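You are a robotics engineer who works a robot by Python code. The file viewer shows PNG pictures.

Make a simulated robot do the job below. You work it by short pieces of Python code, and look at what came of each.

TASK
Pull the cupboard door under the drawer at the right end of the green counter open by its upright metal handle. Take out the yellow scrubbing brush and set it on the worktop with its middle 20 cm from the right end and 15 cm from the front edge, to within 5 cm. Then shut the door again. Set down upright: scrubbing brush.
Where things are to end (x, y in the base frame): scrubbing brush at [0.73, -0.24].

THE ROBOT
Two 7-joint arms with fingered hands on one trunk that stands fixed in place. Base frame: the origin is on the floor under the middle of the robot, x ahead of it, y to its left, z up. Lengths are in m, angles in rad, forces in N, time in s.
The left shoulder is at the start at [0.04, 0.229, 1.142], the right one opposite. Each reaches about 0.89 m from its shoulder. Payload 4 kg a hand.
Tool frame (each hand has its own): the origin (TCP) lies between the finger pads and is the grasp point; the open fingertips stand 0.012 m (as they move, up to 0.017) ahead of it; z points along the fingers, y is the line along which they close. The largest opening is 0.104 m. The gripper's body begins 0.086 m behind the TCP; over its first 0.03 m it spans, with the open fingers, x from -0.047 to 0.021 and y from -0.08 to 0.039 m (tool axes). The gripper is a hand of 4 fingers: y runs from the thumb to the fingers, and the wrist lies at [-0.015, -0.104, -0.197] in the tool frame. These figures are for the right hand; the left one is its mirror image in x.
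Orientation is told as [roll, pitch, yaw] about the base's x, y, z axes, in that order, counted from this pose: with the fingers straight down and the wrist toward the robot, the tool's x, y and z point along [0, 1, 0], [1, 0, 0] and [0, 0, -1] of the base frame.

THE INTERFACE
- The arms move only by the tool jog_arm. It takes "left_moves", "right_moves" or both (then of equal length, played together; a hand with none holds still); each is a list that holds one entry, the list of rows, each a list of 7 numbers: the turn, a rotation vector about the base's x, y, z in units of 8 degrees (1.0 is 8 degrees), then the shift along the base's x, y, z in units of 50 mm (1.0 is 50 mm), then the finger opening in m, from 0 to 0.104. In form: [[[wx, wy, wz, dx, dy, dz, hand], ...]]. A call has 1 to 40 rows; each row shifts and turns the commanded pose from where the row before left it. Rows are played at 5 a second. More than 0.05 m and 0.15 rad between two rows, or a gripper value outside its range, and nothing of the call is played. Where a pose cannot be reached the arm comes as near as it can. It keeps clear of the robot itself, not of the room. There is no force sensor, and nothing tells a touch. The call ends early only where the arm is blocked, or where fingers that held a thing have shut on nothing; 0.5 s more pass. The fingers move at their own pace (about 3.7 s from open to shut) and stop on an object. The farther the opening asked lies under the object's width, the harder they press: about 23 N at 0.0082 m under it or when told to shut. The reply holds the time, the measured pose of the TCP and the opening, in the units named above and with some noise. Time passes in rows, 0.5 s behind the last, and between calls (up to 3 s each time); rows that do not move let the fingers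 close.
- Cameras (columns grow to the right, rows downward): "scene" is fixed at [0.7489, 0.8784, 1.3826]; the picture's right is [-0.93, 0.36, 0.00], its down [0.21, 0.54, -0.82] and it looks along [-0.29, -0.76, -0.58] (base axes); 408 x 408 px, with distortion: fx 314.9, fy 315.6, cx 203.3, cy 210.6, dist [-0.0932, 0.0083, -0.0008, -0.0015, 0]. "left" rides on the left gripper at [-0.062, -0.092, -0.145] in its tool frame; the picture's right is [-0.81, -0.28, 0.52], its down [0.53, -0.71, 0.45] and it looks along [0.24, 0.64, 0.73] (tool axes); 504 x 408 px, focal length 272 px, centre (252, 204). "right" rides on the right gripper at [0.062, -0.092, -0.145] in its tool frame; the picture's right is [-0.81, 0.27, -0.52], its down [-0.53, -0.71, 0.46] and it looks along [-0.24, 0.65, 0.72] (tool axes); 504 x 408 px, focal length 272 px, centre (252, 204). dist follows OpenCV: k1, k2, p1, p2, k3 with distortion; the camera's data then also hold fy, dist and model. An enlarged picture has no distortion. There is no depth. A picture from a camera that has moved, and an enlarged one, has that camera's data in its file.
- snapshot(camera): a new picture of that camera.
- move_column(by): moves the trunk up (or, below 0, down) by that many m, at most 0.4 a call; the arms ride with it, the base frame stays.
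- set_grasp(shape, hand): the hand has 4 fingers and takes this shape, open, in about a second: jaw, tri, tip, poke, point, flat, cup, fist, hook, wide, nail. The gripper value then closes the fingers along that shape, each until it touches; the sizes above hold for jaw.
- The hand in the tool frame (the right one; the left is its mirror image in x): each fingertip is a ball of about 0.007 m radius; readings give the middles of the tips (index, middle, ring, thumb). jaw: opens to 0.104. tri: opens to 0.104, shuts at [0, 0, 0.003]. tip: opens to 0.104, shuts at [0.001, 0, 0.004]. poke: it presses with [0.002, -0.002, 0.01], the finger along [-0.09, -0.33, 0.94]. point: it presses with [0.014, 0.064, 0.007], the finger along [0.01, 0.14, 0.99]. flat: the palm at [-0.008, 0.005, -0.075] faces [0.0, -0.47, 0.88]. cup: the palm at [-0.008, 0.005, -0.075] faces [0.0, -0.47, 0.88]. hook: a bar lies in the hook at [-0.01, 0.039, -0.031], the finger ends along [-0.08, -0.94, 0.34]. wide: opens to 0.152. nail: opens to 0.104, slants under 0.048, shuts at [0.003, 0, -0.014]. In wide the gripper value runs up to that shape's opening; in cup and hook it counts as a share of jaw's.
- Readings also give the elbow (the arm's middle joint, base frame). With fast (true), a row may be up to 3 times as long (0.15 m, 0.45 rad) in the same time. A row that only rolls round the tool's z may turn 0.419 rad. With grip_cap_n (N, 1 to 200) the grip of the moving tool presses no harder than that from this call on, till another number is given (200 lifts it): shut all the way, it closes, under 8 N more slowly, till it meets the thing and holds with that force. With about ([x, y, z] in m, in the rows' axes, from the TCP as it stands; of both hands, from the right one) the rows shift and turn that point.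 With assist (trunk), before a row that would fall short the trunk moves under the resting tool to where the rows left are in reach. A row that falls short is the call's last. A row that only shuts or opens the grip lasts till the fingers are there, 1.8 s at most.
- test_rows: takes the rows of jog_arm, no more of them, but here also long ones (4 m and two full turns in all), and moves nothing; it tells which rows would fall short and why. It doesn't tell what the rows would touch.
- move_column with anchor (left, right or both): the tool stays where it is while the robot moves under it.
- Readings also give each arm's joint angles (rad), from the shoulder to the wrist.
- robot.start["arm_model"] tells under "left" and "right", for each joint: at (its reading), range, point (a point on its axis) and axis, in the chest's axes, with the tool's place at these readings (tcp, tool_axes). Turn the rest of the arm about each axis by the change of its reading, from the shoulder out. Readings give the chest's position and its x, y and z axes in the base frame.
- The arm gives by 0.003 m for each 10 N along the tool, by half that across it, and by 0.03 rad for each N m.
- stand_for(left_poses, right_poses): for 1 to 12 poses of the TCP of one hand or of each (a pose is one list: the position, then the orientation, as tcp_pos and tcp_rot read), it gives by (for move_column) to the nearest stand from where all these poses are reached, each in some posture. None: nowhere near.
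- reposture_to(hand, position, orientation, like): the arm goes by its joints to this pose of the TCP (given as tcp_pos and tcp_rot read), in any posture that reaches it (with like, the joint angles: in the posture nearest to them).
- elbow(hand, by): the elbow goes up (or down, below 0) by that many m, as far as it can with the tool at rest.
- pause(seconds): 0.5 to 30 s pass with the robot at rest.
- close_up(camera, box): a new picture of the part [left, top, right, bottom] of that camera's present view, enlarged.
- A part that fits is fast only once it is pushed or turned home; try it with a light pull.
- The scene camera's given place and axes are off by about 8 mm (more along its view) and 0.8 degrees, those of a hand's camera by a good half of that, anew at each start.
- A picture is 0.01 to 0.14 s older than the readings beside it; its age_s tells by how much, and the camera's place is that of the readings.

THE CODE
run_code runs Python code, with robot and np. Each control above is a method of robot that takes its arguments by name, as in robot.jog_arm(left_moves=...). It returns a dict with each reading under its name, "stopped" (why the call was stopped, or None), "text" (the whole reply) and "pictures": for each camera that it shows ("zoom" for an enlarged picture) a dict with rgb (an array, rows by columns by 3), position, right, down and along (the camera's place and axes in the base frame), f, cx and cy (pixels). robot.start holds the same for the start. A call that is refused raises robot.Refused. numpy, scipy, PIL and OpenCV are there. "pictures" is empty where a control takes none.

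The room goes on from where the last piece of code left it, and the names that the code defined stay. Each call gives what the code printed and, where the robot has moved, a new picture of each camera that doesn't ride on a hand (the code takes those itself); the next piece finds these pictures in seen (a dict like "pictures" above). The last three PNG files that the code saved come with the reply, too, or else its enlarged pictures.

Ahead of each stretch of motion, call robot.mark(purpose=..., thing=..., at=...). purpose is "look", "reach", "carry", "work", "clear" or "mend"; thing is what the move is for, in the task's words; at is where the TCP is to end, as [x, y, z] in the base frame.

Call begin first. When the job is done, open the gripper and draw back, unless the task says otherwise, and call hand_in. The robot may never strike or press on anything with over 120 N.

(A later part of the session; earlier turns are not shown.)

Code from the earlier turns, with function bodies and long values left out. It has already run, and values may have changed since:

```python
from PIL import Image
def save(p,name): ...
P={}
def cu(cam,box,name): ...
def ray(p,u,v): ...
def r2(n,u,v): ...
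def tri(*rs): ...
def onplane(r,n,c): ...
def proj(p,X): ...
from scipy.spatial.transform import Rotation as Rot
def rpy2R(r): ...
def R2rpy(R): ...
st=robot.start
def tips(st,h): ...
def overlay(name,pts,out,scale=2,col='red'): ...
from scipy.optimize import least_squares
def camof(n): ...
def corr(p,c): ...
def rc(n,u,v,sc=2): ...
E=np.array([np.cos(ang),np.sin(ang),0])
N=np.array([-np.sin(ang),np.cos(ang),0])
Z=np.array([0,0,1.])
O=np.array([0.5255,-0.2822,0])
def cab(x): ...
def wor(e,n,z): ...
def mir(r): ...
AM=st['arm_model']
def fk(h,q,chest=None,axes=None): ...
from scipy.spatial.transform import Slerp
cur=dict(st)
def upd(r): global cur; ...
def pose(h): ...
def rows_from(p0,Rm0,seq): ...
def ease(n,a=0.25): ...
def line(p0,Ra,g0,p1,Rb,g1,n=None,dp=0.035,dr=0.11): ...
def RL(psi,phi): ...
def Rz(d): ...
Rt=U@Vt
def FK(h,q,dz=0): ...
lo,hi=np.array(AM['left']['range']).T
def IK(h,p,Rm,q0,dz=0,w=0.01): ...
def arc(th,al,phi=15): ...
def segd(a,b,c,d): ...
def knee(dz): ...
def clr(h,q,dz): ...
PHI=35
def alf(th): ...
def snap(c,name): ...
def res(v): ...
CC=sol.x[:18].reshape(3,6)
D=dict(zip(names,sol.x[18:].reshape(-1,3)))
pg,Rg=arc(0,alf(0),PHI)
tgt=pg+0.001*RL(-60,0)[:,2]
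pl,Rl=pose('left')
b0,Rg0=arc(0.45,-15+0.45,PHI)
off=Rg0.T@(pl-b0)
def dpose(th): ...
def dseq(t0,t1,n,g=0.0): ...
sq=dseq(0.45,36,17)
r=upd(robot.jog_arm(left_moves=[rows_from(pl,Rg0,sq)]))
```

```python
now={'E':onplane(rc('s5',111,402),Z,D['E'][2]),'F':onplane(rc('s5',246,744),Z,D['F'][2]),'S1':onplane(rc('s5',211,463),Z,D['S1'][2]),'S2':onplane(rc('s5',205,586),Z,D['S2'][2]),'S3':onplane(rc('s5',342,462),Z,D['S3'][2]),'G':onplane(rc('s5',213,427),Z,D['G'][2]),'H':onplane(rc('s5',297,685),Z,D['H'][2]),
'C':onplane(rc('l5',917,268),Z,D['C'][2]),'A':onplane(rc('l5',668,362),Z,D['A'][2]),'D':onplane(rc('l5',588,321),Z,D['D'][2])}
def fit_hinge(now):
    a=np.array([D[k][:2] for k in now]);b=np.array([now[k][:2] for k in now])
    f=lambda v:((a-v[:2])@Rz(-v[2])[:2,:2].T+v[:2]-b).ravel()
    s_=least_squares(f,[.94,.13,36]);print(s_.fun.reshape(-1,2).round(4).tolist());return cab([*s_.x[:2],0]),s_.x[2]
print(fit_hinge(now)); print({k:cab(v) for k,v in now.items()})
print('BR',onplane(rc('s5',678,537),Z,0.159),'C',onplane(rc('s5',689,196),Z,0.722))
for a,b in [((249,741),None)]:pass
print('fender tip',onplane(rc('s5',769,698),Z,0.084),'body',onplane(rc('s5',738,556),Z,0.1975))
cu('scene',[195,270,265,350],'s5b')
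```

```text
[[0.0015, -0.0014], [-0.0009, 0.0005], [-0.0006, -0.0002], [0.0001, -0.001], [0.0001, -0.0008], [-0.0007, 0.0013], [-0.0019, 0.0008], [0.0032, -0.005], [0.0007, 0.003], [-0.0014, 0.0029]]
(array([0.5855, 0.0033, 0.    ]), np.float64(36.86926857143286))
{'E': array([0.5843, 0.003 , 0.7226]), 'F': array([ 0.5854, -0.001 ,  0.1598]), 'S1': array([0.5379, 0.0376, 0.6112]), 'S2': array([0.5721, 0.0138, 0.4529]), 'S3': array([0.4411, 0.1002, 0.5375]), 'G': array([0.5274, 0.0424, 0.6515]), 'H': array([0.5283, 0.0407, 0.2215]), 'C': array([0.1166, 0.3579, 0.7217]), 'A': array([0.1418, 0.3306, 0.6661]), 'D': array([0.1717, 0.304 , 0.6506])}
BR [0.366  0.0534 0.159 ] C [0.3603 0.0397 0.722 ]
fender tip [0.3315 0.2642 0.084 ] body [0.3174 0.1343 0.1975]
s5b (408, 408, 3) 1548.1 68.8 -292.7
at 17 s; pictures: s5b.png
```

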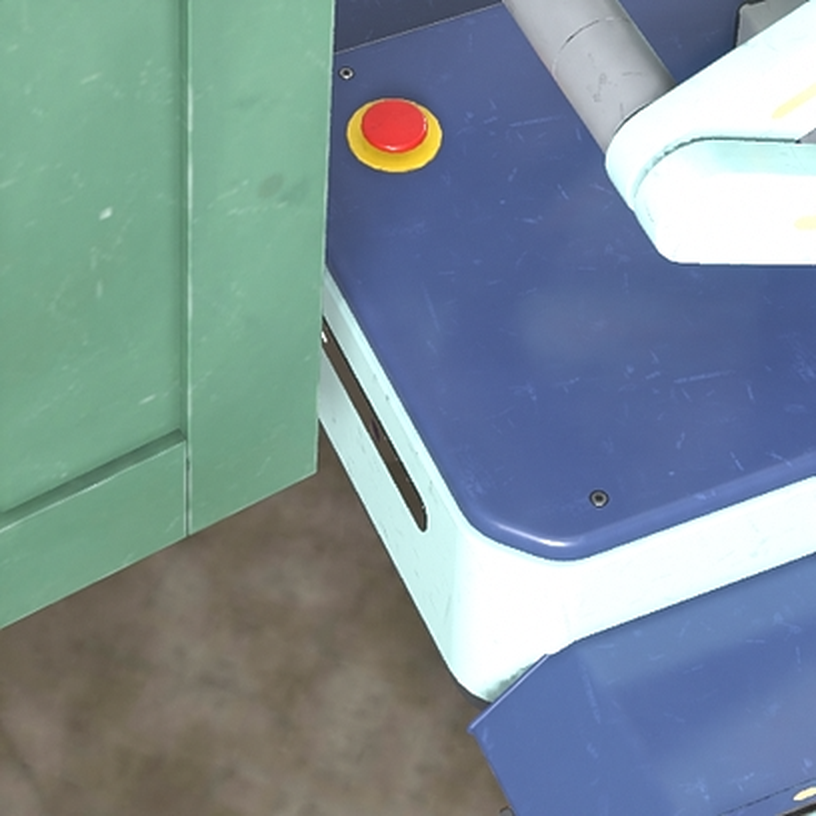

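```python
print('base front',onplane(rc('s5b',400,395),Z,0.19))
print('shelf L',cab(onplane(rc('r5',121,84),E,E@O+0.57)),'shelf R',cab(onplane(rc('s5',457,259),E,E@O+0.016)))
for z in (0.46,0.5): print('brush',onplane(rc('s5',255,308),Z,z),cab(onplane(rc('s5',255,308),Z,z)))
hinge=wor(0.586,0.002,0.603)
pl,Rl=pose('left')
ths=np.arange(34,39,0.02);th0=ths[np.argmin([np.linalg.norm(dpose(t)[0]-pl) for t in ths])];print(th0,dpose(th0)[0]-pl)
sq=dseq(th0,72,18)
t=robot.test_rows(left_moves=[rows_from(pl,Rl,sq)])['text'];print(t)
if t.startswith('every'):
    r=upd(robot.jog_arm(left_moves=[rows_from(pl,Rl,sq)]));print(r['text'],sq[-1][0],R2rpy(sq[-1][1]))
    snap('left','l6');cu('scene',[50,190,170,310],'s6')
```

```text
base front [0.3207 0.0481 0.19  ]
shelf L [ 0.57   -0.0352  0.4423] shelf R [ 0.016  -0.0339  0.4424]
brush [ 0.8359 -0.2722  0.46  ] [ 0.2276 -0.2113  0.46  ]
brush [ 0.8324 -0.2227  0.5   ] [ 0.2599 -0.1737  0.5   ]
36.080000000000325 [ 1.47521790e-03  9.14106672e-05 -1.50000000e-03]
every row is in reach
left fingertips at the last pose, as now bent (base frame): [[0.474, 0.408, 0.603], [0.482, 0.416, 0.591], [0.483, 0.428, 0.579], [0.466, 0.415, 0.6]]
time: 21.2
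left_tcp_pos: [0.4714, 0.4161, 0.6022]
left_tcp_rot: [-0.958, -0.008, -0.25]
left_gripper_width: 0.0007
left_shape: jaw
left_fingertips: [[-0.0074, 0.0007, 0.0026], [0.0113, 0.0063, 0.0017], [0.0265, 0.0062, -0.0011], [-0.0004, -0.0055, 0.0009]]
left_joint angles: [1.567, 1.449, -1.948, 1.401, 2.885, -1.026, -0.593]
left_elbow: [0.1123, 0.567, 0.8119]
right_tcp_pos: [0.387, -0.402, 0.7473]
right_tcp_rot: [-0.003, -0.199, -0.001]
right_gripper_width: 0.1036
right_shape: jaw
right_fingertips: [[0.006, 0.0576, 0.0024], [-0.0114, 0.059, 0.0037], [-0.0274, 0.0586, -0.0003], [-0.0008, -0.0597, 0.0022]]
right_joint angles: [1.386, 1.859, -1.002, 2.449, -1.775, 1.098, -2.428]
right_elbow: [-0.029, -0.5682, 0.8543]
left joints allow a turn about the tool's z of: [0.0, -2.793]
trunk travel left (down, up): [-0.027, 0.48]
chest position: [0.0106, -0.011, 0.8252]
chest axes: [[0.9999, 0.0003, -0.0129], [-0.0001, 0.9999, 0.0119], [0.0129, -0.0119, 0.9998]] [0.46847037 0.41314114 0.6028    ] [-9.59931089e-01  2.22044605e-16 -2.55202043e-01]
s6 (408, 408, 3) 1030.2 517.1 70.5
at 21 s; pictures: scene, l6.png, s6.png
```

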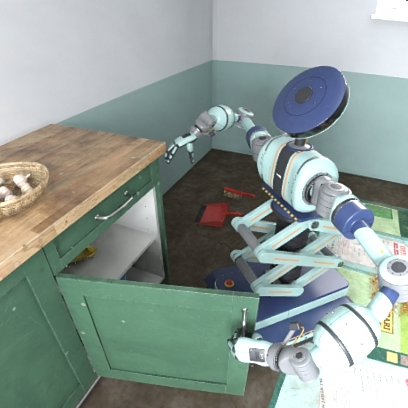

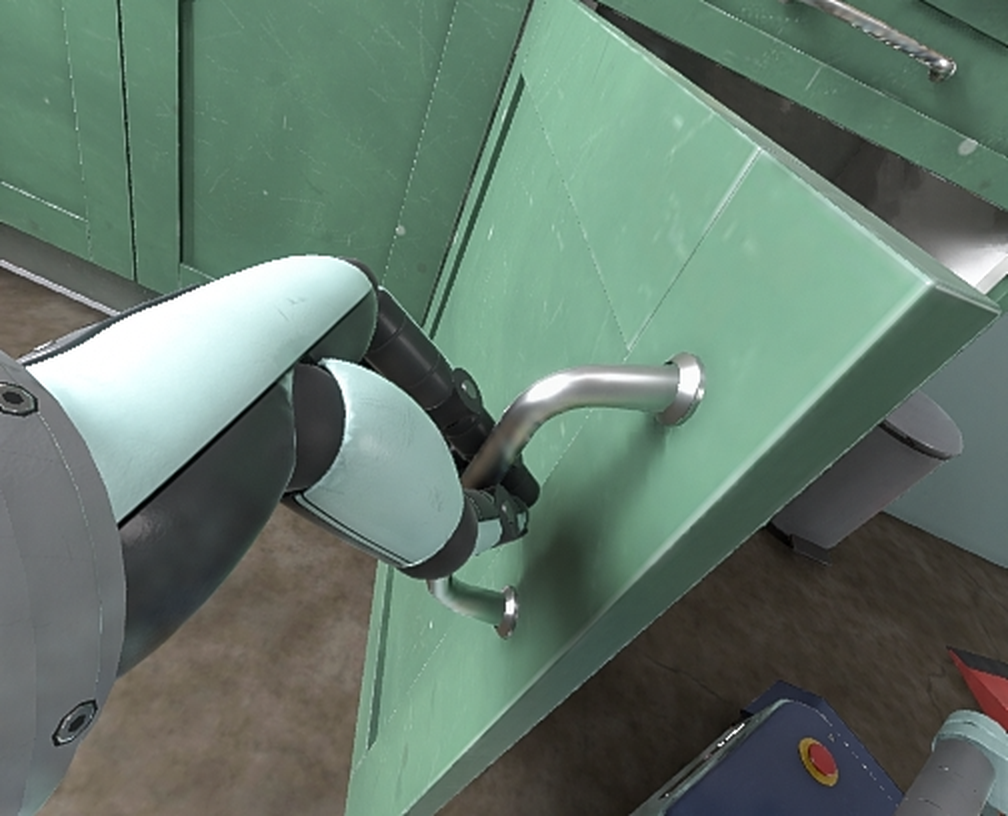

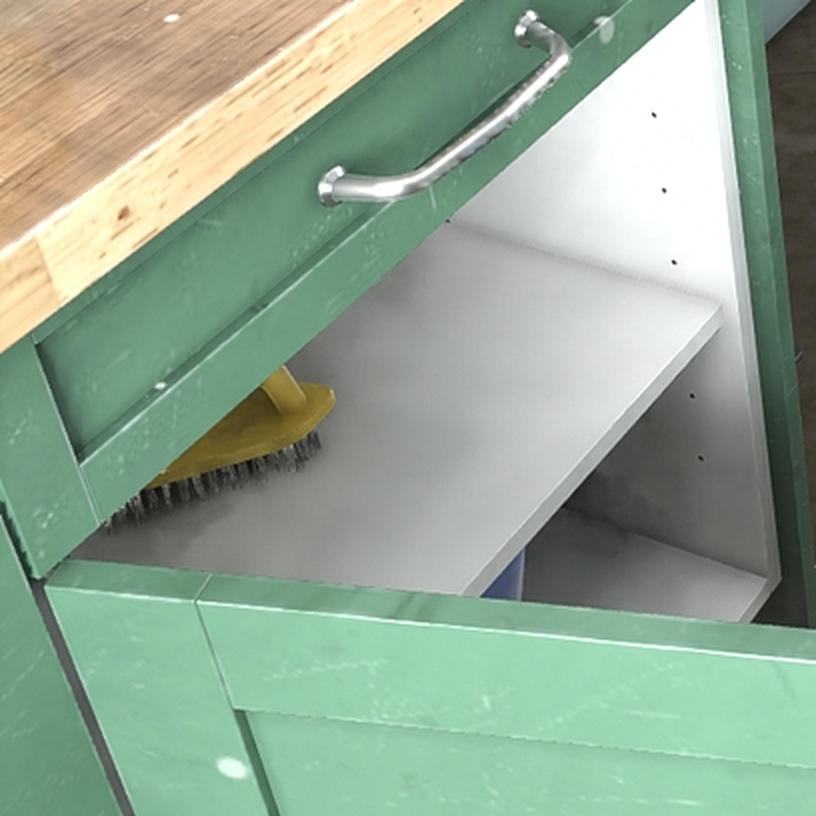

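```python
cu('scene',[55,228,105,278],'s7')
for uv in [(112,533),(200,500),(255,483),(300,470),(320,450)]: x=onplane(rc('s6',*uv),Z,0.442);print(uv,x,cab(x))
for uv in [(334,393),(293,400),(160,478),(245,450)]: x=onplane(rc('s6',*uv),Z,0.482);print(uv,x,cab(x))
```

```text
s7 (408, 408, 3) 2434.2 1173.9 -130.4
(112, 533) [ 0.977  -0.2151  0.442 ] [ 0.368  -0.2701  0.442 ]
(200, 500) [ 0.9232 -0.2256  0.442 ] [ 0.3224 -0.2397  0.442 ]
(255, 483) [ 0.8888 -0.2288  0.442 ] [ 0.2957 -0.2177  0.442 ]
(300, 470) [ 0.8602 -0.2305  0.442 ] [ 0.2742 -0.1988  0.442 ]
(320, 450) [ 0.8462 -0.2454  0.442 ] [ 0.2537 -0.1996  0.442 ]
(334, 393) [ 0.8287 -0.2511  0.482 ] [ 0.2373 -0.1913  0.482 ]
(293, 400) [ 0.8546 -0.254   0.482 ] [ 0.2536 -0.2116  0.482 ]
(160, 478) [ 0.9387 -0.2088  0.482 ] [ 0.3452 -0.2387  0.482 ]
(245, 450) [ 0.8871 -0.2157  0.482 ] [ 0.3037 -0.2072  0.482 ]
at 21 s; pictures: s7.png
```

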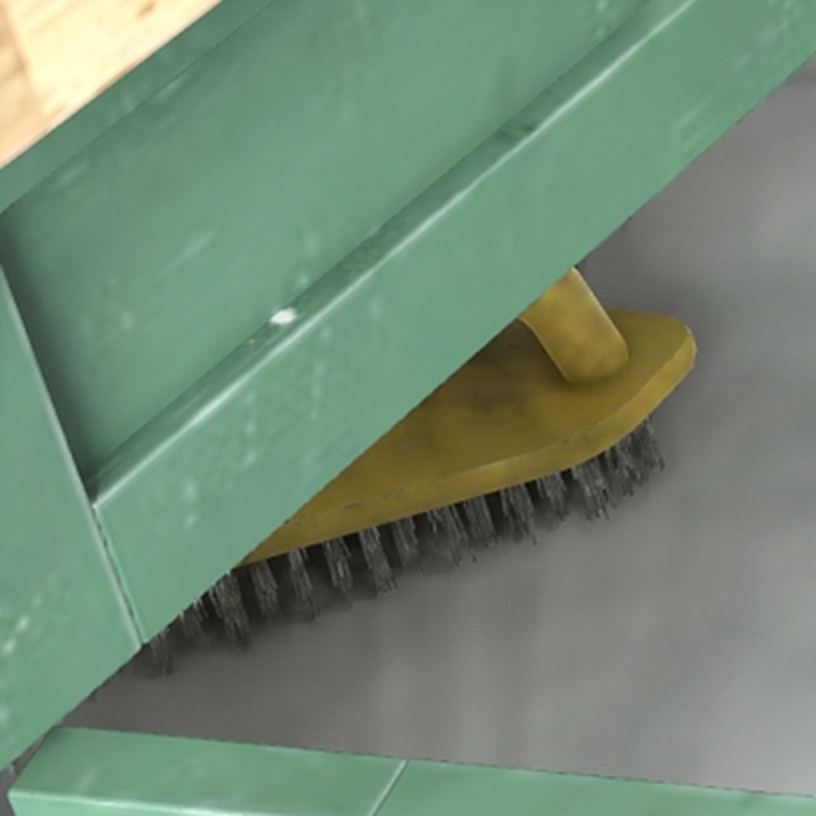

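```python
q=[1.08, 0.129, -1.374, 2.084, 0.07, -1.679, 2.431]
p_,Rm_,pts,axs=FK('left',q,-0.318)
print('lens',np.linalg.norm(pts[3]-pts[1]),np.linalg.norm(pts[5]-pts[3]))
u=(pts[4]-pts[5]);u/=np.linalg.norm(u)
pk=corr(P['s_k'],CC[0])
for d in (0,.05,.1,.15,.2,.25): x=pts[5]+u*d;print(d,proj(pk,x)*2, 'px per cm',2*0.01*pk['f']/((x-pk['position'])@pk['along']))
print(proj(pk,pts[3])*2, 'elbow off axis',np.linalg.norm(np.cross(pts[3]-pts[5],u)))
p_,Rm_,pts,axs=FK('right',cur['right_joint angles'],-0.318);print(p_,cur['right_tcp_pos'],pts[1])
BOX={'side':([-0.024,-0.6,0],[0.017,0.002,0.87]),'top':([-0.024,-0.6,0.868],[2,0.044,0.909]),'drawer':([0,-0.6,0.705],[0.6,0.002,0.87]),'dhandle':([0.2,0,0.785],[0.385,0.045,0.81]),'shelf':([0,-0.6,0.424],[0.58,-0.034,0.442]),'lside':([0.568,-0.6,0.1],[2,0.002,0.87])}
def boxd(c,b):
    lo_,hi_=map(np.array,b);d=np.maximum(lo_-c,c-hi_);return np.linalg.norm(np.maximum(d,0),axis=1)+np.minimum(d.max(1),0)
def handS(g):
    w=g/2+0.008
    S=[(0.006,w,0.003,.009),(-0.011,w,0.004,.009),(-0.028,w,0,.009),(0,-w,0.002,.009),(0.008,w*.6+.028,-0.03,.012),(-0.03,w*.6+.028,-0.03,.012),(0.008,0.025,-0.065,.016),(-0.031,0.025,-0.065,.016),(-0.012,-0.005,-0.095,.034),(-0.013,-0.04,-0.12,.034),(0,-w*.6-.012,-0.04,.014),(0.005,-0.03,-0.08,.018),(-0.015,-0.071,-0.153,.036),(-0.015,-0.104,-0.197,.045),(0.062,-0.092,-0.145,.018)]
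    return np.array(S)
def spheres(q,dz,g):
    p,Rm,pts,_=FK('right',q,dz);H=handS(g);C=[p+H[:,:3]@Rm.T];Rr_=[H[:,3]];nm=['h%d'%i for i in range(len(H))]
    u=pts[4]-pts[5];u/=np.linalg.norm(u)
    for d,r_ in [(0.06,.045),(0.10,.060),(0.125,.063),(0.15,.060),(0.2,.04),(0.25,.04)]: C.append([pts[5]+u*d]);Rr_.append([r_]);nm.append('fore%.2f'%d)
    C.append([pts[3]]);Rr_.append([.068]);nm.append('elbow')
    for t in (.3,.55,.8): C.append([pts[1]+(pts[3]-pts[1])*t]);Rr_.append([.06 if t<.4 else .045]);nm.append('upper')
    return np.vstack(C),np.concatenate(Rr_),nm
def clear(q,dz,g=0.05):
    C,r_,nm=spheres(q,dz,g);c=cab(C);best=(9,)
    for k,b in BOX.items():
        d=boxd(c,b)-r_;i=d.argmin()
        if d[i]<best[0]:best=(round(float(d[i]),3),k,nm[i])
    return best
def RR(psi,phi,roll=0):
    psi,phi=np.radians([psi,phi]);z=np.array([np.cos(phi)*np.cos(psi),np.cos(phi)*np.sin(psi),-np.sin(phi)]);y=np.array([np.sin(psi),-np.cos(psi),0]);return np.c_[np.cross(y,z),y,z]@Rz(roll)
def IKs(p,Rm,q0,dz,q3):
    def f(q):
        a,b,_,_=FK('right',q,dz);return np.r_[(a-p),0.2*Rot.from_matrix(b@Rm.T).as_rotvec(),0.0003*(q-q0),0.02*(q[2]-q3)]
    s_=least_squares(f,np.clip(q0,lo+.021,hi-.021),bounds=(lo+.02,hi-.02));return s_.x,np.linalg.norm(s_.fun[:6])
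dz=-0.316
for x in (0.85,0.86,0.87):
  for psi in (-10,0,10):
    o=[]
    for q3 in (-1.5,-0.8,0):
        q,er=IKs(np.array([x,-0.25,0.517]),RR(psi,20),np.array([1.2,0,q3,0.5,0,0.5,-2.3]),dz,q3);o.append((round(er,3),round(q[3],2),clear(q,dz)))
    print(x,psi,[(float(a),float(b),c) for a,b,c in o],q.round(2))
```

```text
lens 0.34583674852077384 0.316983375194114
0 [[204.04455986 150.43248631]] px per cm 11.293709519885232
0.05 [[212.41395996 194.69373584]] px per cm 11.577309445860926
0.1 [[221.2145204  241.23516014]] px per cm 11.875519384085349
0.15 [[230.48043972 290.23761695]] px per cm 12.189498163997104
0.2 [[240.24963142 341.90161034]] px per cm 12.520530497169624
0.25 [[250.56424246 396.45003288]] px per cm 12.870044547483126
[[304.04260964 462.45822613]] elbow off axis 0.030421001464447938
[ 0.39032871 -0.40227467  0.74466266] [0.387, -0.402, 0.7473] [ 0.0533441  -0.23830222  0.81879541]
0.85 -10 [(0.021, 0.27, (0.038, 'side', 'fore0.15')), (0.026, 0.05, (0.04, 'shelf', 'h2')), (0.028, 0.05, (0.04, 'shelf', 'h2'))] [ 1.15 -0.16  0.02  0.05 -1.67 -0.91 -2.98]
0.85 0 [(0.006, 0.39, (0.013, 'side', 'fore0.15')), (0.014, 0.05, (0.037, 'shelf', 'h2')), (0.015, 0.05, (0.036, 'shelf', 'h2'))] [ 1.14 -0.13  0.03  0.05 -1.75 -0.77 -2.98]
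0.85 10 [(0.003, 0.66, (-0.03, 'side', 'fore0.15')), (0.008, 0.64, (-0.029, 'side', 'fore0.15')), (0.017, 0.05, (0.019, 'side', 'fore0.12'))] [ 1.14 -0.09  0.02  0.05 -1.81 -0.61 -2.98]
0.86 -10 [(0.028, 0.25, (0.035, 'side', 'fore0.15')), (0.033, 0.05, (0.042, 'shelf', 'h2')), (0.034, 0.05, (0.042, 'shelf', 'h2'))] [ 1.15 -0.15  0.02  0.05 -1.67 -0.88 -2.98]
0.86 0 [(0.011, 0.29, (0.017, 'side', 'fore0.15')), (0.017, 0.05, (0.033, 'side', 'fore0.12')), (0.018, 0.05, (0.036, 'side', 'fore0.12'))] [ 1.14 -0.12  0.03  0.05 -1.75 -0.74 -2.98]
0.86 10 [(0.003, 0.52, (-0.023, 'side', 'fore0.15')), (0.01, 0.45, (-0.018, 'side', 'fore0.15')), (0.012, 0.05, (0.015, 'side', 'fore0.12'))] [ 1.14 -0.08  0.02  0.05 -1.81 -0.58 -2.98]
0.87 -10 [(0.035, 0.25, (0.032, 'side', 'fore0.15')), (0.04, 0.05, (0.044, 'shelf', 'h2')), (0.041, 0.05, (0.043, 'shelf', 'h2'))] [ 1.16 -0.15  0.03  0.05 -1.67 -0.85 -2.98]
0.87 0 [(0.018, 0.26, (0.016, 'side', 'fore0.15')), (0.023, 0.05, (0.03, 'side', 'fore0.12')), (0.024, 0.05, (0.032, 'side', 'fore0.12'))] [ 1.15 -0.12  0.04  0.05 -1.76 -0.72 -2.98]
0.87 10 [(0.006, 0.31, (-0.008, 'side', 'fore0.15')), (0.011, 0.05, (0.009, 'side', 'fore0.12')), (0.011, 0.05, (0.012, 'side', 'fore0.12'))] [ 1.15 -0.08  0.03  0.05 -1.82 -0.56 -2.98]
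at 21 s; pictures: none, as the robot has not moved
```

```python
BOX['side']=([-0.024,-0.6,0],[-0.002,0.002,0.87]);BOX['side2']=([-0.024,-0.6,0],[0.018,-0.018,0.87])
from scipy.interpolate import CubicSpline
from scipy.spatial.transform import RotationSpline
def spline(W,n=None,dp=0.035,dr=0.11):
    d=[0]+[max(np.linalg.norm(b[0]-a[0])/dp,np.linalg.norm(Rot.from_matrix(b[1]@a[1].T).as_rotvec())/dr,1e-3) for a,b in zip(W,W[1:])]
    t=np.cumsum(d);n=n or int(np.ceil(1.22*t[-1]));u=ease(n,0.2)*t[-1]
    cp=CubicSpline(t,np.array([w[0] for w in W]),bc_type='natural');cr=RotationSpline(t,Rot.from_matrix(np.array([w[1] for w in W])))
    return [(cp(x),cr(min(x,t[-1])).as_matrix(),float(np.interp(x,t,[w[2] for w in W]))) for x in u]
pr,Rr=pose('right')
A_=np.array
for phi in (10,20,30,40):
  for psi in (0,8):
    Re=RR(-5,phi+5);Rmid=Slerp([0,1],Rot.from_matrix([Rr,Re]))(0.55).as_matrix()
    s1=spline([(pr,Rr,.1035),(A_([0.43,-0.22,0.66]),Rmid,.08),(A_([0.62,-0.13,0.56]),Re,.06)],n=16)
    s2=spline([s1[-1],(A_([0.76,-0.19,0.535]),RR(psi-8,phi),.05),(A_([0.82,-0.245,0.517]),RR(psi-3,phi),.05),(A_([0.865,-0.25,0.517]),RR(psi,phi),.05)],n=14)
    print(phi,psi,robot.test_rows(right_moves=[rows_from(pr,Rr,s1+s2)])['text'].split('\n')[0])
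```

```text
10 0 right hand would fall short: row 3, 4, 5, 6, 7, 8, 9, 10, 14, 15, 16, 19, 21, 24 (row 3: joint 4 at its end (1 is at the shoulder); short by 0.023 m and 0.105 rad; no clear posture reaches the last pose from here; with assist the robot looks for a place from which the rows are in reach)
10 8 right hand would fall short: row 3, 4, 5, 6, 7, 8, 9, 10, 14, 15, 16, 19, 21 (row 3: joint 4 at its end (1 is at the shoulder); short by 0.023 m and 0.105 rad; no clear posture reaches the last pose from here; with assist the robot looks for a place from which the rows are in reach)
20 0 right hand would fall short: row 3, 4, 5, 6, 7, 8, 9, 10, 23, 24, 25, 26, 27 (row 3: joint 4 at its end (1 is at the shoulder); short by 0.023 m and 0.105 rad; no clear posture reaches the last pose from here; with assist the robot looks for a place from which the rows are in reach)
20 8 right hand would fall short: row 3, 4, 5, 6, 7, 8, 9, 10, 20, 21, 22, 23 (row 3: joint 4 at its end (1 is at the shoulder); short by 0.023 m and 0.105 rad; no clear posture reaches the last pose from here; with assist the robot looks for a place from which the rows are in reach)
30 0 right hand would fall short: row 3, 4, 5, 6, 7, 8, 9, 10 (row 3: joint 4 at its end (1 is at the shoulder); short by 0.022 m and 0.105 rad; no clear posture reaches the last pose from here; with assist the robot looks for a place from which the rows are in reach)
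30 8 right hand would fall short: row 3, 4, 5, 6, 7, 8, 9, 10 (row 3: joint 4 at its end (1 is at the shoulder); short by 0.022 m and 0.105 rad; no clear posture reaches the last pose from here; with assist the robot looks for a place from which the rows are in reach)
40 0 right hand would fall short: row 3, 4, 5, 6, 7, 8, 9 (row 3: joint 4 at its end (1 is at the shoulder); short by 0.022 m and 0.087 rad; no clear posture reaches the last pose from here; with assist the robot looks for a place from which the rows are in reach)
40 8 right hand would fall short: row 3, 4, 5, 6, 7, 8, 9 (row 3: joint 4 at its end (1 is at the shoulder); short by 0.022 m and 0.087 rad; no clear posture reaches the last pose from here; with assist the robot looks for a place from which the rows are in reach)
at 21 s; pictures: scene
```

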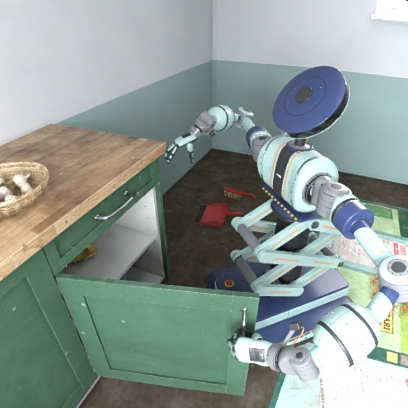

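```python
BOX['drawer']=([0,-0.6,0.72],[0.6,0.002,0.87])
WR=A_([-0.015,-0.104,-0.197])
def byw(w,Rm,g): return (A_(w)-Rm@WR,Rm,g)
def sim(seq,q0,dz,q3s=(-1.2,-1.6,-2.0),every=2):
    for q3 in q3s:
        q=A_(q0,float);print('q3',q3)
        for i,(p,Rm,g) in enumerate(seq):
            q,er=IKs(p,Rm,q,dz,q[2]+np.clip(q3-q[2],-.1,.1))
            if i%every==every-1: print('  ',i+1,p.round(3),q.round(2),round(er,3),clear(q,dz,g))
Re=RR(-3,35);Rmid=Rz(22)@Slerp([0,1],Rot.from_matrix([Rr,Re]))(0.45).as_matrix()
V1=byw([0.335,-0.28,0.77],Rmid,.075);V2=byw([0.46,-0.04,0.66],Re,.06);print(V1[0],V2[0])
s1=spline([(pr,Rr,.1035),V1,V2],n=18)
s2=spline([V2,byw([0.60,-0.085,0.625],RR(-5,32),.05),(A_([0.86,-0.25,0.517]),RR(8,30),.05)],n=12)
print(np.abs(A_(rows_from(pr,Rr,s1))).max(0))
print(robot.test_rows(right_moves=[rows_from(pr,Rr,s1+s2)])['text'])
sim(s1+s2,cur['right_joint angles'],dz)
```

```text
[ 0.51338315 -0.23971328  0.6419124 ] [ 0.62430071 -0.15275336  0.55929272]
[0.59107306 0.25545133 0.94399068 0.48784086 0.63818609 0.4088901
 0.10225047]
right hand would fall short: row 9, 10, 11, 12 (row 9: joint 5 at its end (1 is at the shoulder); short by 0.027 m and 0.122 rad; no clear posture reaches the last pose from here; with assist the robot looks for a place from which the rows are in reach)
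right fingertips at the last pose, as now bent (base frame): [[0.874, -0.306, 0.522], [0.866, -0.308, 0.507], [0.854, -0.309, 0.494], [0.854, -0.19, 0.517]]
q3 -1.2
   2 [ 0.406 -0.377  0.731] [ 1.54  1.78 -1.2   2.49 -1.91  1.12 -2.26] 0.0 (0.074, 'side', 'h4')
   4 [ 0.45  -0.319  0.694] [ 1.33  1.59 -1.2   2.49 -2.24  1.06 -1.86] 0.003 (0.009, 'side', 'h0')
   6 [ 0.495 -0.261  0.657] [ 1.14  1.35 -1.2   2.46 -2.62  1.13 -1.48] 0.0 (-0.018, 'side2', 'h5')
   8 [ 0.533 -0.218  0.626] [ 1.04  1.12 -1.21  2.37 -2.84  1.28 -1.23] 0.007 (-0.009, 'side', 'h7')
   10 [ 0.562 -0.188  0.603] [ 1.75  0.83 -2.1   2.26 -2.84  1.43 -0.5 ] 0.014 (0.023, 'side', 'h7')
   12 [ 0.585 -0.17   0.586] [ 1.73  0.59 -2.2   2.13 -2.82  1.62 -0.1 ] 0.0 (0.04, 'side2', 'h5')
   14 [ 0.604 -0.16   0.573] [ 1.55  0.49 -2.    1.96 -2.75  1.81  0.01] 0.0 (0.054, 'side2', 'h5')
   16 [ 0.618 -0.155  0.563] [ 1.38  0.41 -1.8   1.78 -2.76  1.95  0.06] 0.0 (0.056, 'side', 'fore0.25')
   18 [ 0.624 -0.153  0.559] [ 1.32  0.38 -1.72  1.71 -2.79  1.99  0.08] 0.001 (0.056, 'side', 'fore0.25')
   20 [ 0.649 -0.161  0.555] [ 1.29  0.37 -1.67  1.61 -2.84  1.93  0.02] 0.0 (0.053, 'side', 'fore0.25')
   22 [ 0.697 -0.177  0.546] [ 1.3   0.32 -1.68  1.39 -2.84  1.8   0.  ] 0.0 (0.042, 'side', 'fore0.25')
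   24 [ 0.745 -0.195  0.537] [ 1.31  0.27 -1.7   1.16 -2.84  1.63 -0.03] 0.0 (0.034, 'side', 'fore0.25')
   26 [ 0.791 -0.216  0.529] [ 1.31  0.23 -1.73  0.94 -2.84  1.39 -0.07] 0.0 (0.021, 'side', 'fore0.15')
   28 [ 0.837 -0.238  0.521] [ 1.31  0.19 -1.77  0.7  -2.84  1.08 -0.14] 0.0 (0.003, 'side', 'fore0.15')
   30 [ 0.86  -0.25   0.517] [ 1.29  0.12 -1.76  0.46 -2.84  0.87 -0.2 ] 0.0 (0.003, 'side2', 'fore0.15')
q3 -1.6
   2 [ 0.406 -0.377  0.731] [ 1.54  1.78 -1.2   2.49 -1.91  1.12 -2.26] 0.0 (0.074, 'side', 'h4')
   4 [ 0.45  -0.319  0.694] [ 1.54  1.59 -1.4   2.49 -2.23  1.06 -1.86] 0.003 (0.009, 'side', 'h0')
   6 [ 0.495 -0.261  0.657] [ 1.51  1.37 -1.6   2.46 -2.63  1.09 -1.39] 0.0 (-0.018, 'side2', 'h5')
   8 [ 0.533 -0.218  0.626] [ 1.37  1.14 -1.58  2.37 -2.84  1.24 -1.08] 0.007 (-0.008, 'side', 'h7')
   10 [ 0.562 -0.188  0.603] [ 1.88  0.75 -2.27  2.26 -2.84  1.41 -0.36] 0.011 (0.023, 'side', 'h7')
   12 [ 0.585 -0.17   0.586] [ 1.77  0.57 -2.24  2.13 -2.81  1.61 -0.06] 0.0 (0.04, 'side2', 'h5')
   14 [ 0.604 -0.16   0.573] [ 1.58  0.48 -2.04  1.96 -2.73  1.8   0.04] 0.0 (0.054, 'side2', 'h5')
   16 [ 0.618 -0.155  0.563] [ 1.42  0.41 -1.84  1.78 -2.73  1.94  0.1 ] 0.0 (0.054, 'side', 'fore0.25')
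   18 [ 0.624 -0.153  0.559] [ 1.32  0.38 -1.72  1.71 -2.78  1.99  0.09] 0.001 (0.056, 'side', 'fore0.25')
   20 [ 0.649 -0.161  0.555] [ 1.29  0.37 -1.67  1.61 -2.84  1.93  0.03] 0.0 (0.053, 'side', 'fore0.25')
   22 [ 0.697 -0.177  0.546] [ 1.3   0.32 -1.68  1.39 -2.84  1.79  0.  ] 0.0 (0.042, 'side', 'fore0.25')
   24 [ 0.745 -0.195  0.537] [ 1.31  0.27 -1.7   1.16 -2.84  1.63 -0.03] 0.0 (0.034, 'side', 'fore0.25')
   26 [ 0.791 -0.216  0.529] [ 1.31  0.23 -1.73  0.94 -2.84  1.39 -0.07] 0.0 (0.021, 'side', 'fore0.15')
   28 [ 0.837 -0.238  0.521] [ 1.31  0.19 -1.77  0.7  -2.84  1.08 -0.14] 0.0 (0.003, 'side', 'fore0.15')
   30 [ 0.86  -0.25   0.517] [ 1.29  0.12 -1.76  0.46 -2.84  0.87 -0.2 ] 0.0 (0.003, 'side2', 'fore0.15')
q3 -2.0
   2 [ 0.406 -0.377  0.731] [ 1.54  1.78 -1.2   2.49 -1.91  1.12 -2.26] 0.0 (0.074, 'side', 'h4')
   4 [ 0.45  -0.319  0.694] [ 1.54  1.59 -1.4   2.49 -2.23  1.06 -1.86] 0.003 (0.009, 'side', 'h0')
   6 [ 0.495 -0.261  0.657] [ 1.51  1.37 -1.6   2.46 -2.63  1.09 -1.39] 0.0 (-0.018, 'side2', 'h5')
   8 [ 0.533 -0.218  0.626] [ 1.54  1.13 -1.77  2.37 -2.84  1.22 -1.  ] 0.007 (-0.008, 'side', 'h7')
   10 [ 0.562 -0.188  0.603] [ 1.98  0.68 -2.41  2.26 -2.84  1.38 -0.23] 0.008 (0.023, 'side', 'h7')
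   12 [ 0.585 -0.17   0.586] [ 1.79  0.56 -2.27  2.13 -2.79  1.6  -0.04] 0.0 (0.04, 'side2', 'h5')
   14 [ 0.604 -0.16   0.573] [ 1.61  0.47 -2.07  1.96 -2.7   1.79  0.07] 0.0 (0.054, 'side2', 'h5')
   16 [ 0.618 -0.155  0.563] [ 1.54  0.36 -2.    1.78 -2.59  1.87  0.22] 0.0 (0.048, 'side', 'fore0.25')
   18 [ 0.624 -0.153  0.559] [ 1.54  0.32 -2.    1.71 -2.52  1.88  0.3 ] 0.0 (0.046, 'side', 'fore0.25')
   20 [ 0.649 -0.161  0.555] [ 1.53  0.31 -2.    1.61 -2.54  1.82  0.27] 0.0 (0.041, 'side', 'fore0.25')
   22 [ 0.697 -0.177  0.546] [ 1.5   0.27 -2.    1.39 -2.56  1.7   0.2 ] 0.0 (0.034, 'side', 'fore0.25')
   24 [ 0.745 -0.195  0.537] [ 1.46  0.22 -2.    1.16 -2.59  1.55  0.13] 0.0 (0.028, 'drawer', 'fore0.15')
   26 [ 0.791 -0.216  0.529] [ 1.43  0.2  -2.    0.94 -2.63  1.34  0.05] 0.0 (0.012, 'drawer', 'fore0.15')
   28 [ 0.837 -0.238  0.521] [ 1.38  0.17 -2.    0.7  -2.67  1.05 -0.05] 0.0 (0.001, 'drawer', 'fore0.15')
   30 [ 0.86  -0.25   0.517] [ 1.33  0.1  -2.    0.46 -2.66  0.85 -0.13] 0.0 (0.004, 'side2', 'fore0.15')
at 21 s; pictures: scene
```

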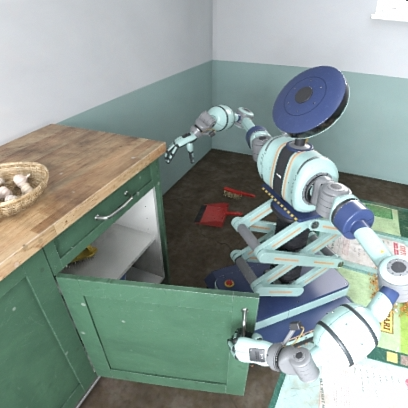

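```python
import time
mR=AM['right'];PT=A_(mR['point']);AX=A_(mR['axis']);AX/=np.linalg.norm(AX,axis=1)[:,None];AT=A_(mR['at']);CA=A_(st['chest axes']).T;CP=A_(st['chest position'])
def FKb(Q,dz):
    n=len(Q);Rm=np.tile(Rt@CA,(n,1,1));t=np.tile(Rt@(CP+[0,0,dz]),(n,1));pts=[]
    for i in range(7):
        pts.append(Rm@PT[i]+t);Ri=Rot.from_rotvec(np.outer(Q[:,i]-AT[i],AX[i])).as_matrix()
        t=np.einsum('nij,nj->ni',Rm,PT[i]-Ri@PT[i])+t;Rm=Rm@Ri
    return Rm@A_(mR['tcp'])+t,Rm@A_(mR['tool_axes']).T,np.stack(pts,1)
FO=[(0.06,.045),(0.10,.060),(0.125,.063),(0.15,.058),(0.2,.04),(0.25,.04)]
def clearb(Q,dz,g,extra=None):
    p,Rm,pts=FKb(Q,dz);H=handS(g)
    if extra is not None:H=np.vstack([H,extra])
    u=pts[:,4]-pts[:,5];u/=np.linalg.norm(u,axis=1)[:,None]
    C=np.concatenate([p[:,None]+np.einsum('nij,kj->nki',Rm,H[:,:3])]+[(pts[:,5]+u*d)[:,None] for d,_ in FO]+[pts[:,3:4]],1)
    r_=np.r_[H[:,3],[x for _,x in FO],.068];c=(C-O)@np.c_[E,N,Z]
    d=np.stack([boxd(c.reshape(-1,3),b).reshape(c.shape[:2]) for b in BOX.values()],2).min(2)-r_
    return d,p,Rm,pts
def opt(q0,Qi,pe,Re,dz,g,marg=0.05,we=(10,3),extra=None,q3ref=-1.5):
    n=len(Qi)
    def f(v):
        Q=np.vstack([q0,v.reshape(n,7)]);d,p,Rm,pts=clearb(Q,dz,g,extra)
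        w=Rot.from_matrix(Rm[1:]@Rm[:-1].transpose(0,2,1)).as_rotvec()
        m=A_([.1,.1,.1,.07,.2,.15,.15])
        return np.r_[30*np.maximum(marg-d[1:],0).ravel(),3*np.diff(p,axis=0).ravel(),0.7*w.ravel(),8*np.diff(p,2,axis=0).ravel(),2*np.diff(w,axis=0).ravel(),0.3*np.diff(Q,axis=0).ravel(),
          4*np.maximum(Q[1:]-hi+m,0).ravel(),4*np.maximum(lo+m-Q[1:],0).ravel(),we[0]*3*(p[-1]-pe),we[1]*3*Rot.from_matrix(Rm[-1]@Re.T).as_rotvec(),0.08*(Q[:,2]-q3ref)]
    s_=least_squares(f,Qi.ravel(),max_nfev=60);Q=np.vstack([q0,s_.x.reshape(n,7)]);d,p,Rm,pts=clearb(Q,dz,g,extra)
    for i in range(n+1):print(i,p[i].round(3),R2rpy(Rm[i]).round(2),pts[i,5].round(2),Q[i].round(2),d[i].min().round(3))
    return Q,p,Rm
q0=A_(cur['right_joint angles']);qe=A_([1.5,0.35,-1.95,1.7,-2.55,1.8,0.25])
Re=RR(5,32);V2=byw([0.47,-0.06,0.65],Re,.06);print(V2[0])
t0=time.time();Q,pp,RRm=opt(q0,np.linspace(q0,qe,11)[1:],V2[0],Re,dz,0.075);print(time.time()-t0)
```

```text
[ 0.65341248 -0.14835075  0.55832663]
0 [ 0.39  -0.402  0.747] [-0.  -0.2  0. ] [ 0.25 -0.42  0.92] [ 1.39  1.86 -1.    2.45 -1.78  1.1  -2.43] 0.105
1 [ 0.389 -0.357  0.747] [ 0.09 -0.05 -0.12] [ 0.27 -0.37  0.94] [ 1.54  1.64 -1.05  2.45 -1.73  1.41 -2.16] 0.076
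2 [ 0.389 -0.31   0.745] [ 0.16  0.07 -0.25] [ 0.29 -0.33  0.94] [ 1.64  1.45 -1.12  2.45 -1.69  1.58 -1.86] 0.054
3 [ 0.393 -0.265  0.737] [ 0.21  0.15 -0.38] [ 0.3  -0.29  0.94] [ 1.7   1.29 -1.2   2.46 -1.68  1.66 -1.55] 0.048
4 [ 0.411 -0.225  0.722] [ 0.27  0.18 -0.51] [ 0.32 -0.25  0.92] [ 1.7   1.15 -1.29  2.45 -1.76  1.68 -1.26] 0.05
5 [ 0.437 -0.193  0.701] [ 0.35  0.16 -0.66] [ 0.33 -0.21  0.9 ] [ 1.69  1.02 -1.39  2.44 -1.92  1.7  -0.98] 0.05
6 [ 0.471 -0.168  0.677] [ 0.44  0.12 -0.82] [ 0.34 -0.17  0.86] [ 1.66  0.89 -1.51  2.39 -2.11  1.72 -0.71] 0.05
7 [ 0.511 -0.153  0.649] [ 0.56  0.07 -0.97] [ 0.36 -0.14  0.82] [ 1.63  0.77 -1.64  2.31 -2.32  1.74 -0.47] 0.05
8 [ 0.556 -0.146  0.62 ] [ 0.69  0.03 -1.14] [ 0.39 -0.11  0.77] [ 1.6   0.65 -1.77  2.17 -2.49  1.76 -0.24] 0.057
9 [ 0.603 -0.146  0.59 ] [ 0.85  0.01 -1.31] [ 0.42 -0.09  0.71] [ 1.57  0.52 -1.9   1.97 -2.62  1.76 -0.  ] 0.06
10 [ 0.651 -0.148  0.559] [ 1.01  0.   -1.48] [ 0.47 -0.06  0.65] [ 1.52  0.36 -2.    1.7  -2.68  1.75  0.23] 0.044
1.7702453136444092
at 21 s; pictures: none, as the robot has not moved
```

```python
gs=np.interp(range(11),[0,3,6,10],[.1035,.07,.055,.055])
W=[(pr,Rr,.1035)]+[(pp[i],RRm[i],gs[i]) for i in range(1,11)]
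s1=spline(W,n=22)
print(np.abs(A_(rows_from(pr,Rr,s1))).max(0))
for x,psi in [(0.85,2),(0.855,2),(0.86,2),(0.86,6)]:
    s2=spline([W[-1],byw([0.61,-0.07,0.61],RR(-8,30),.05),(A_([x,-0.25,0.517]),RR(psi,28),.05)],n=12)
    print(x,psi,robot.test_rows(right_moves=[rows_from(pr,Rr,s1+s2)])['text'])
sim(s1,cur['right_joint angles'],dz,q3s=(-1.0,-2.2))
```

```text
[0.37114602 0.51691148 0.71543848 0.44031357 0.59177922 0.28313102
 0.10223754]
0.85 2 right hand would fall short: row 33, 34 (row 33: the arm is stretched; short by 0.008 m and 0.017 rad; no clear posture reaches the last pose from here; with assist the robot looks for a place from which the rows are in reach)
right fingertips at the last pose, as now bent (base frame): [[0.858, -0.307, 0.522], [0.851, -0.308, 0.507], [0.839, -0.308, 0.494], [0.85, -0.19, 0.517]]
0.855 2 right hand would fall short: row 33, 34 (row 33: the arm is stretched; short by 0.017 m and 0.035 rad; no clear posture reaches the last pose from here; with assist the robot looks for a place from which the rows are in reach)
right fingertips at the last pose, as now bent (base frame): [[0.863, -0.307, 0.523], [0.856, -0.308, 0.507], [0.844, -0.308, 0.494], [0.855, -0.19, 0.517]]
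0.86 2 right hand would fall short: row 32, 33, 34 (row 32: the arm is stretched; short by 0.008 m and 0.017 rad; no clear posture reaches the last pose from here; with assist the robot looks for a place from which the rows are in reach)
right fingertips at the last pose, as now bent (base frame): [[0.868, -0.307, 0.523], [0.861, -0.308, 0.507], [0.849, -0.308, 0.494], [0.86, -0.19, 0.517]]
0.86 6 right hand would fall short: row 33, 34 (row 33: the arm is stretched; short by 0.01 m and 0.017 rad; no clear posture reaches the last pose from here; with assist the robot looks for a place from which the rows are in reach)
right fingertips at the last pose, as now bent (base frame): [[0.872, -0.306, 0.523], [0.865, -0.308, 0.507], [0.853, -0.309, 0.494], [0.856, -0.19, 0.517]]
q3 -1.0
   2 [ 0.388 -0.387  0.747] [ 1.43  1.79 -1.    2.46 -1.76  1.22 -2.34] 0.0 (0.091, 'side2', 'h4')
   4 [ 0.389 -0.348  0.747] [ 1.5   1.6  -1.    2.45 -1.72  1.45 -2.11] 0.0 (0.068, 'side', 'h4')
   6 [ 0.389 -0.292  0.743] [ 1.53  1.37 -1.    2.45 -1.69  1.66 -1.75] 0.0 (0.05, 'side', 'h4')
   8 [ 0.404 -0.235  0.727] [ 1.47  1.14 -1.    2.45 -1.77  1.79 -1.36] 0.0 (0.051, 'side', 'h4')
   10 [ 0.436 -0.194  0.702] [ 1.34  0.94 -1.    2.44 -1.99  1.9  -1.07] 0.0 (0.054, 'side', 'h5')
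   12 [ 0.474 -0.167  0.675] [ 1.21  0.79 -1.03  2.39 -2.28  1.99 -0.9 ] 0.0 (0.055, 'side', 'h5')
   14 [ 0.515 -0.152  0.647] [ 1.15  0.7  -1.13  2.3  -2.56  1.99 -0.76] 0.001 (0.055, 'side', 'h5')
   16 [ 0.559 -0.146  0.619] [ 1.06  0.6  -1.18  2.16 -2.84  1.97 -0.66] 0.001 (0.059, 'drawer', 'h6')
   18 [ 0.603 -0.146  0.59 ] [ 1.27  0.56 -1.54  1.97 -2.84  1.88 -0.28] 0.001 (0.063, 'side', 'fore0.15')
   20 [ 0.637 -0.147  0.568] [ 1.35  0.46 -1.74  1.79 -2.84  1.83 -0.02] 0.001 (0.058, 'side', 'fore0.15')
   22 [ 0.651 -0.148  0.559] [ 1.37  0.41 -1.79  1.7  -2.84  1.81  0.07] 0.0 (0.053, 'side', 'fore0.25')
q3 -2.2
   2 [ 0.388 -0.387  0.747] [ 1.66  1.76 -1.2   2.46 -1.77  1.27 -2.35] 0.0 (0.091, 'side2', 'h4')
   4 [ 0.389 -0.348  0.747] [ 1.91  1.6  -1.4   2.45 -1.72  1.46 -2.11] 0.0 (0.068, 'side', 'h4')
   6 [ 0.389 -0.292  0.743] [ 2.09  1.4  -1.6   2.45 -1.66  1.54 -1.74] 0.0 (0.05, 'side', 'h4')
   8 [ 0.404 -0.235  0.727] [ 2.19  1.19 -1.8   2.45 -1.69  1.49 -1.31] 0.0 (0.051, 'side', 'h4')
   10 [ 0.436 -0.194  0.702] [ 2.24  0.98 -2.    2.44 -1.83  1.39 -0.89] 0.0 (0.054, 'side', 'h5')
   12 [ 0.474 -0.167  0.675] [ 2.27  0.75 -2.2   2.39 -2.    1.3  -0.48] 0.0 (0.055, 'side', 'h5')
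   14 [ 0.515 -0.152  0.647] [ 2.12  0.61 -2.2   2.3  -2.17  1.4  -0.17] 0.0 (0.056, 'side', 'h5')
   16 [ 0.559 -0.146  0.619] [ 1.97  0.5  -2.2   2.16 -2.32  1.51  0.05] 0.0 (0.04, 'top', 'fore0.15')
   18 [ 0.603 -0.146  0.59 ] [ 1.82  0.4  -2.2   1.98 -2.43  1.6   0.22] 0.0 (0.038, 'top', 'fore0.25')
   20 [ 0.637 -0.147  0.568] [ 1.71  0.32 -2.2   1.79 -2.5   1.65  0.33] 0.0 (0.04, 'top', 'fore0.25')
   22 [ 0.651 -0.148  0.559] [ 1.66  0.28 -2.2   1.7  -2.52  1.66  0.37] 0.0 (0.036, 'top', 'elbow')
at 21 s; pictures: scene
```

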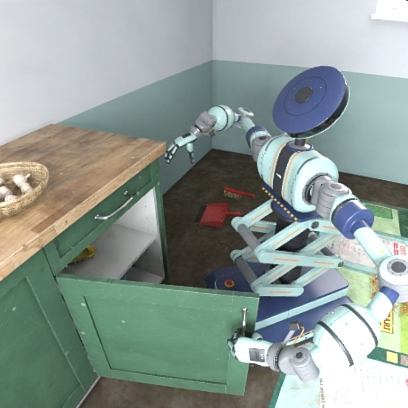

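```python
robot.mark(purpose='reach',thing='yellow scrubbing brush',at=[0.86,-0.25,0.515])
r=upd(robot.move_column(by=-0.026,anchor='left'));print(r['text'])
dz=cur['chest position'][2]-1.1424+0.002
pr,Rr=pose('right');print(FK('right',cur['right_joint angles'],dz)[0],pr)
W=[(pr,Rr,.1035)]+[(pp[i]+A_([0,0,-0.026*(1-0.6*i/10)]),RRm[i],gs[i]) for i in range(1,11)]
s1=spline(W,n=22)
t=robot.test_rows(right_moves=[rows_from(pr,Rr,s1)])['text'];print(t)
if t.startswith('every') and r['stopped'] is None:
    r=upd(robot.jog_arm(right_moves=[rows_from(pr,Rr,s1)]));print(r['text'],s1[-1][0])
    print(clear(A_(cur['right_joint angles']),dz))
    snap('right','r8');cu('scene',[50,150,270,370],'s8')
```

```text
time: 22.2
left_tcp_pos: [0.4716, 0.4159, 0.6023]
left_tcp_rot: [-0.958, -0.008, -0.252]
left_gripper_width: 0.0002
left_shape: jaw
left_fingertips: [[-0.0057, 0.003, 0.002], [0.0112, 0.0046, 0.0019], [0.0282, 0.0061, -0.0001], [0.0004, -0.006, 0.0012]]
left_joint angles: [1.639, 1.473, -1.946, 1.429, 2.831, -1.044, -0.513]
left_elbow: [0.1012, 0.5658, 0.7885]
right_tcp_pos: [0.3867, -0.4033, 0.7238]
right_tcp_rot: [-0.002, -0.199, -0.001]
right_gripper_width: 0.1036
right_shape: jaw
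right_fingertips: [[0.006, 0.0576, 0.0024], [-0.0114, 0.059, 0.0037], [-0.0274, 0.0586, -0.0003], [-0.0008, -0.0597, 0.0022]]
right_joint angles: [1.375, 1.859, -0.991, 2.447, -1.772, 1.096, -2.428]
right_elbow: [-0.0283, -0.5659, 0.8298]
trunk travel left (down, up): [-0.001, 0.506]
chest position: [0.0098, -0.0096, 0.8004]
chest axes: [[0.9999, 0.0003, -0.0129], [-0.0002, 0.9999, 0.0118], [0.0129, -0.0118, 0.9998]]
[ 0.39037451 -0.40192459  0.72326487] [ 0.3867 -0.4033  0.7238]
every row is in reach
right fingertips at the last pose, as now bent (base frame): [[0.663, -0.203, 0.552], [0.655, -0.205, 0.537], [0.642, -0.206, 0.525], [0.649, -0.087, 0.547]]
time: 27.5
left_tcp_pos: [0.4719, 0.4156, 0.602]
left_tcp_rot: [-0.958, -0.008, -0.252]
left_gripper_width: 0.0
left_shape: jaw
left_fingertips: [[-0.0054, 0.001, 0.0039], [0.0112, 0.0046, 0.0019], [0.0282, 0.0061, -0.0001], [0.0005, -0.0053, 0.0019]]
left_joint angles: [1.639, 1.473, -1.946, 1.431, 2.831, -1.042, -0.513]
left_elbow: [0.1033, 0.5698, 0.7928]
right_tcp_pos: [0.6529, -0.1465, 0.5492]
right_tcp_rot: [1.01, 0.0, -1.485]
right_gripper_width: 0.0549
right_shape: jaw
right_fingertips: [[0.006, 0.0346, 0.0041], [-0.011, 0.0337, 0.0041], [-0.0264, 0.0355, -0.0004], [-0.0001, -0.0351, 0.0037]]
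right_joint angles: [1.599, 0.337, -2.061, 1.7, -2.601, 1.726, 0.26]
right_elbow: [0.3754, -0.3195, 0.7935]
right joints allow a turn about the tool's z of: [4.363, -0.698]
trunk travel left (down, up): [-0.001, 0.506]
chest position: [0.0108, -0.0093, 0.8005]
chest axes: [[0.9999, 0.0004, -0.0137], [-0.0002, 0.9999, 0.0118], [0.0137, -0.0118, 0.9998]] [ 0.65138502 -0.14818087  0.5484612 ]
(0.042, 'side', 'fore0.25')
s8 (408, 408, 3) 559.5 285.3 110.4
at 28 s; pictures: scene, r8.png, s8.png
```

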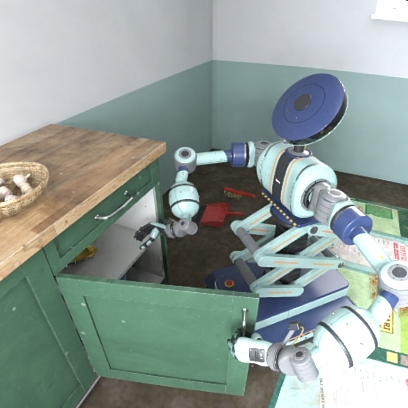

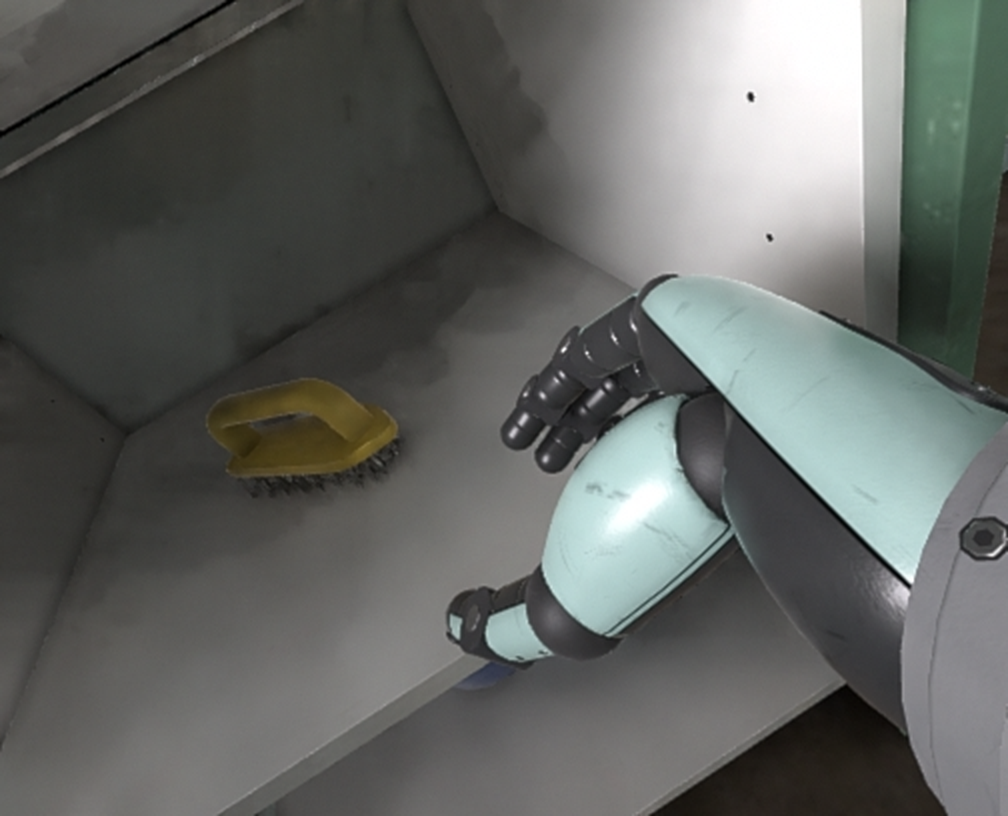

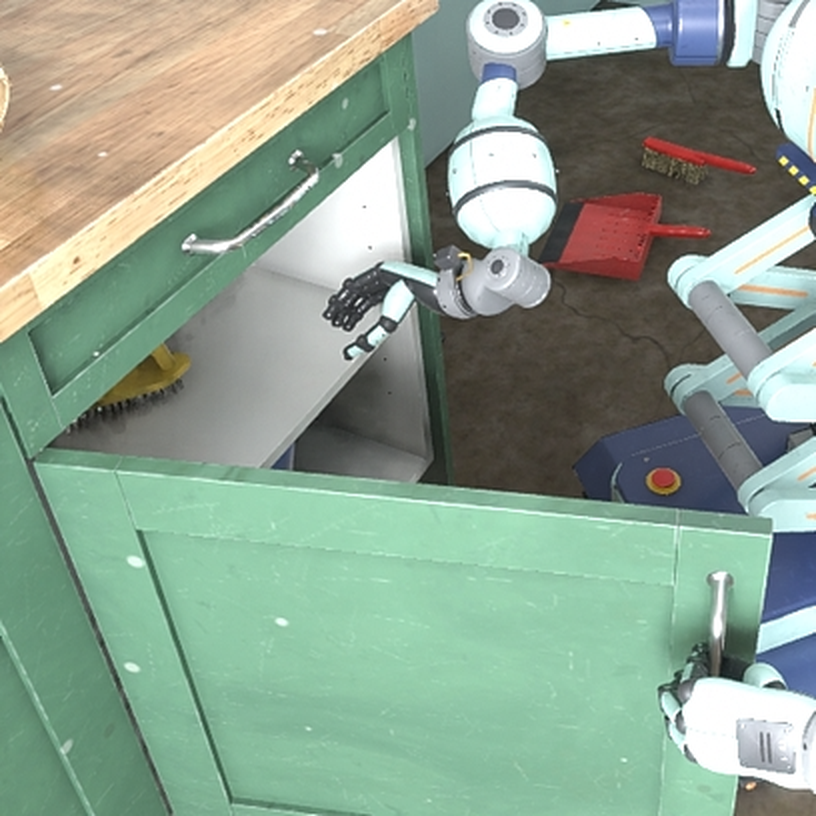

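```python
z=cu('right',[92,172,212,269],'r9')
im=np.clip((np.asarray(z['rgb'])/255.)**0.7*1.35,0,1)*255
Image.fromarray(im.astype(np.uint8)).resize((1008,816),Image.LANCZOS).save('r9.png')
snap('left','l9')
```

```text
r9 (408, 504, 3) 1141.0 672.0 134.7
at 28 s; pictures: r9.png, l9.png
```

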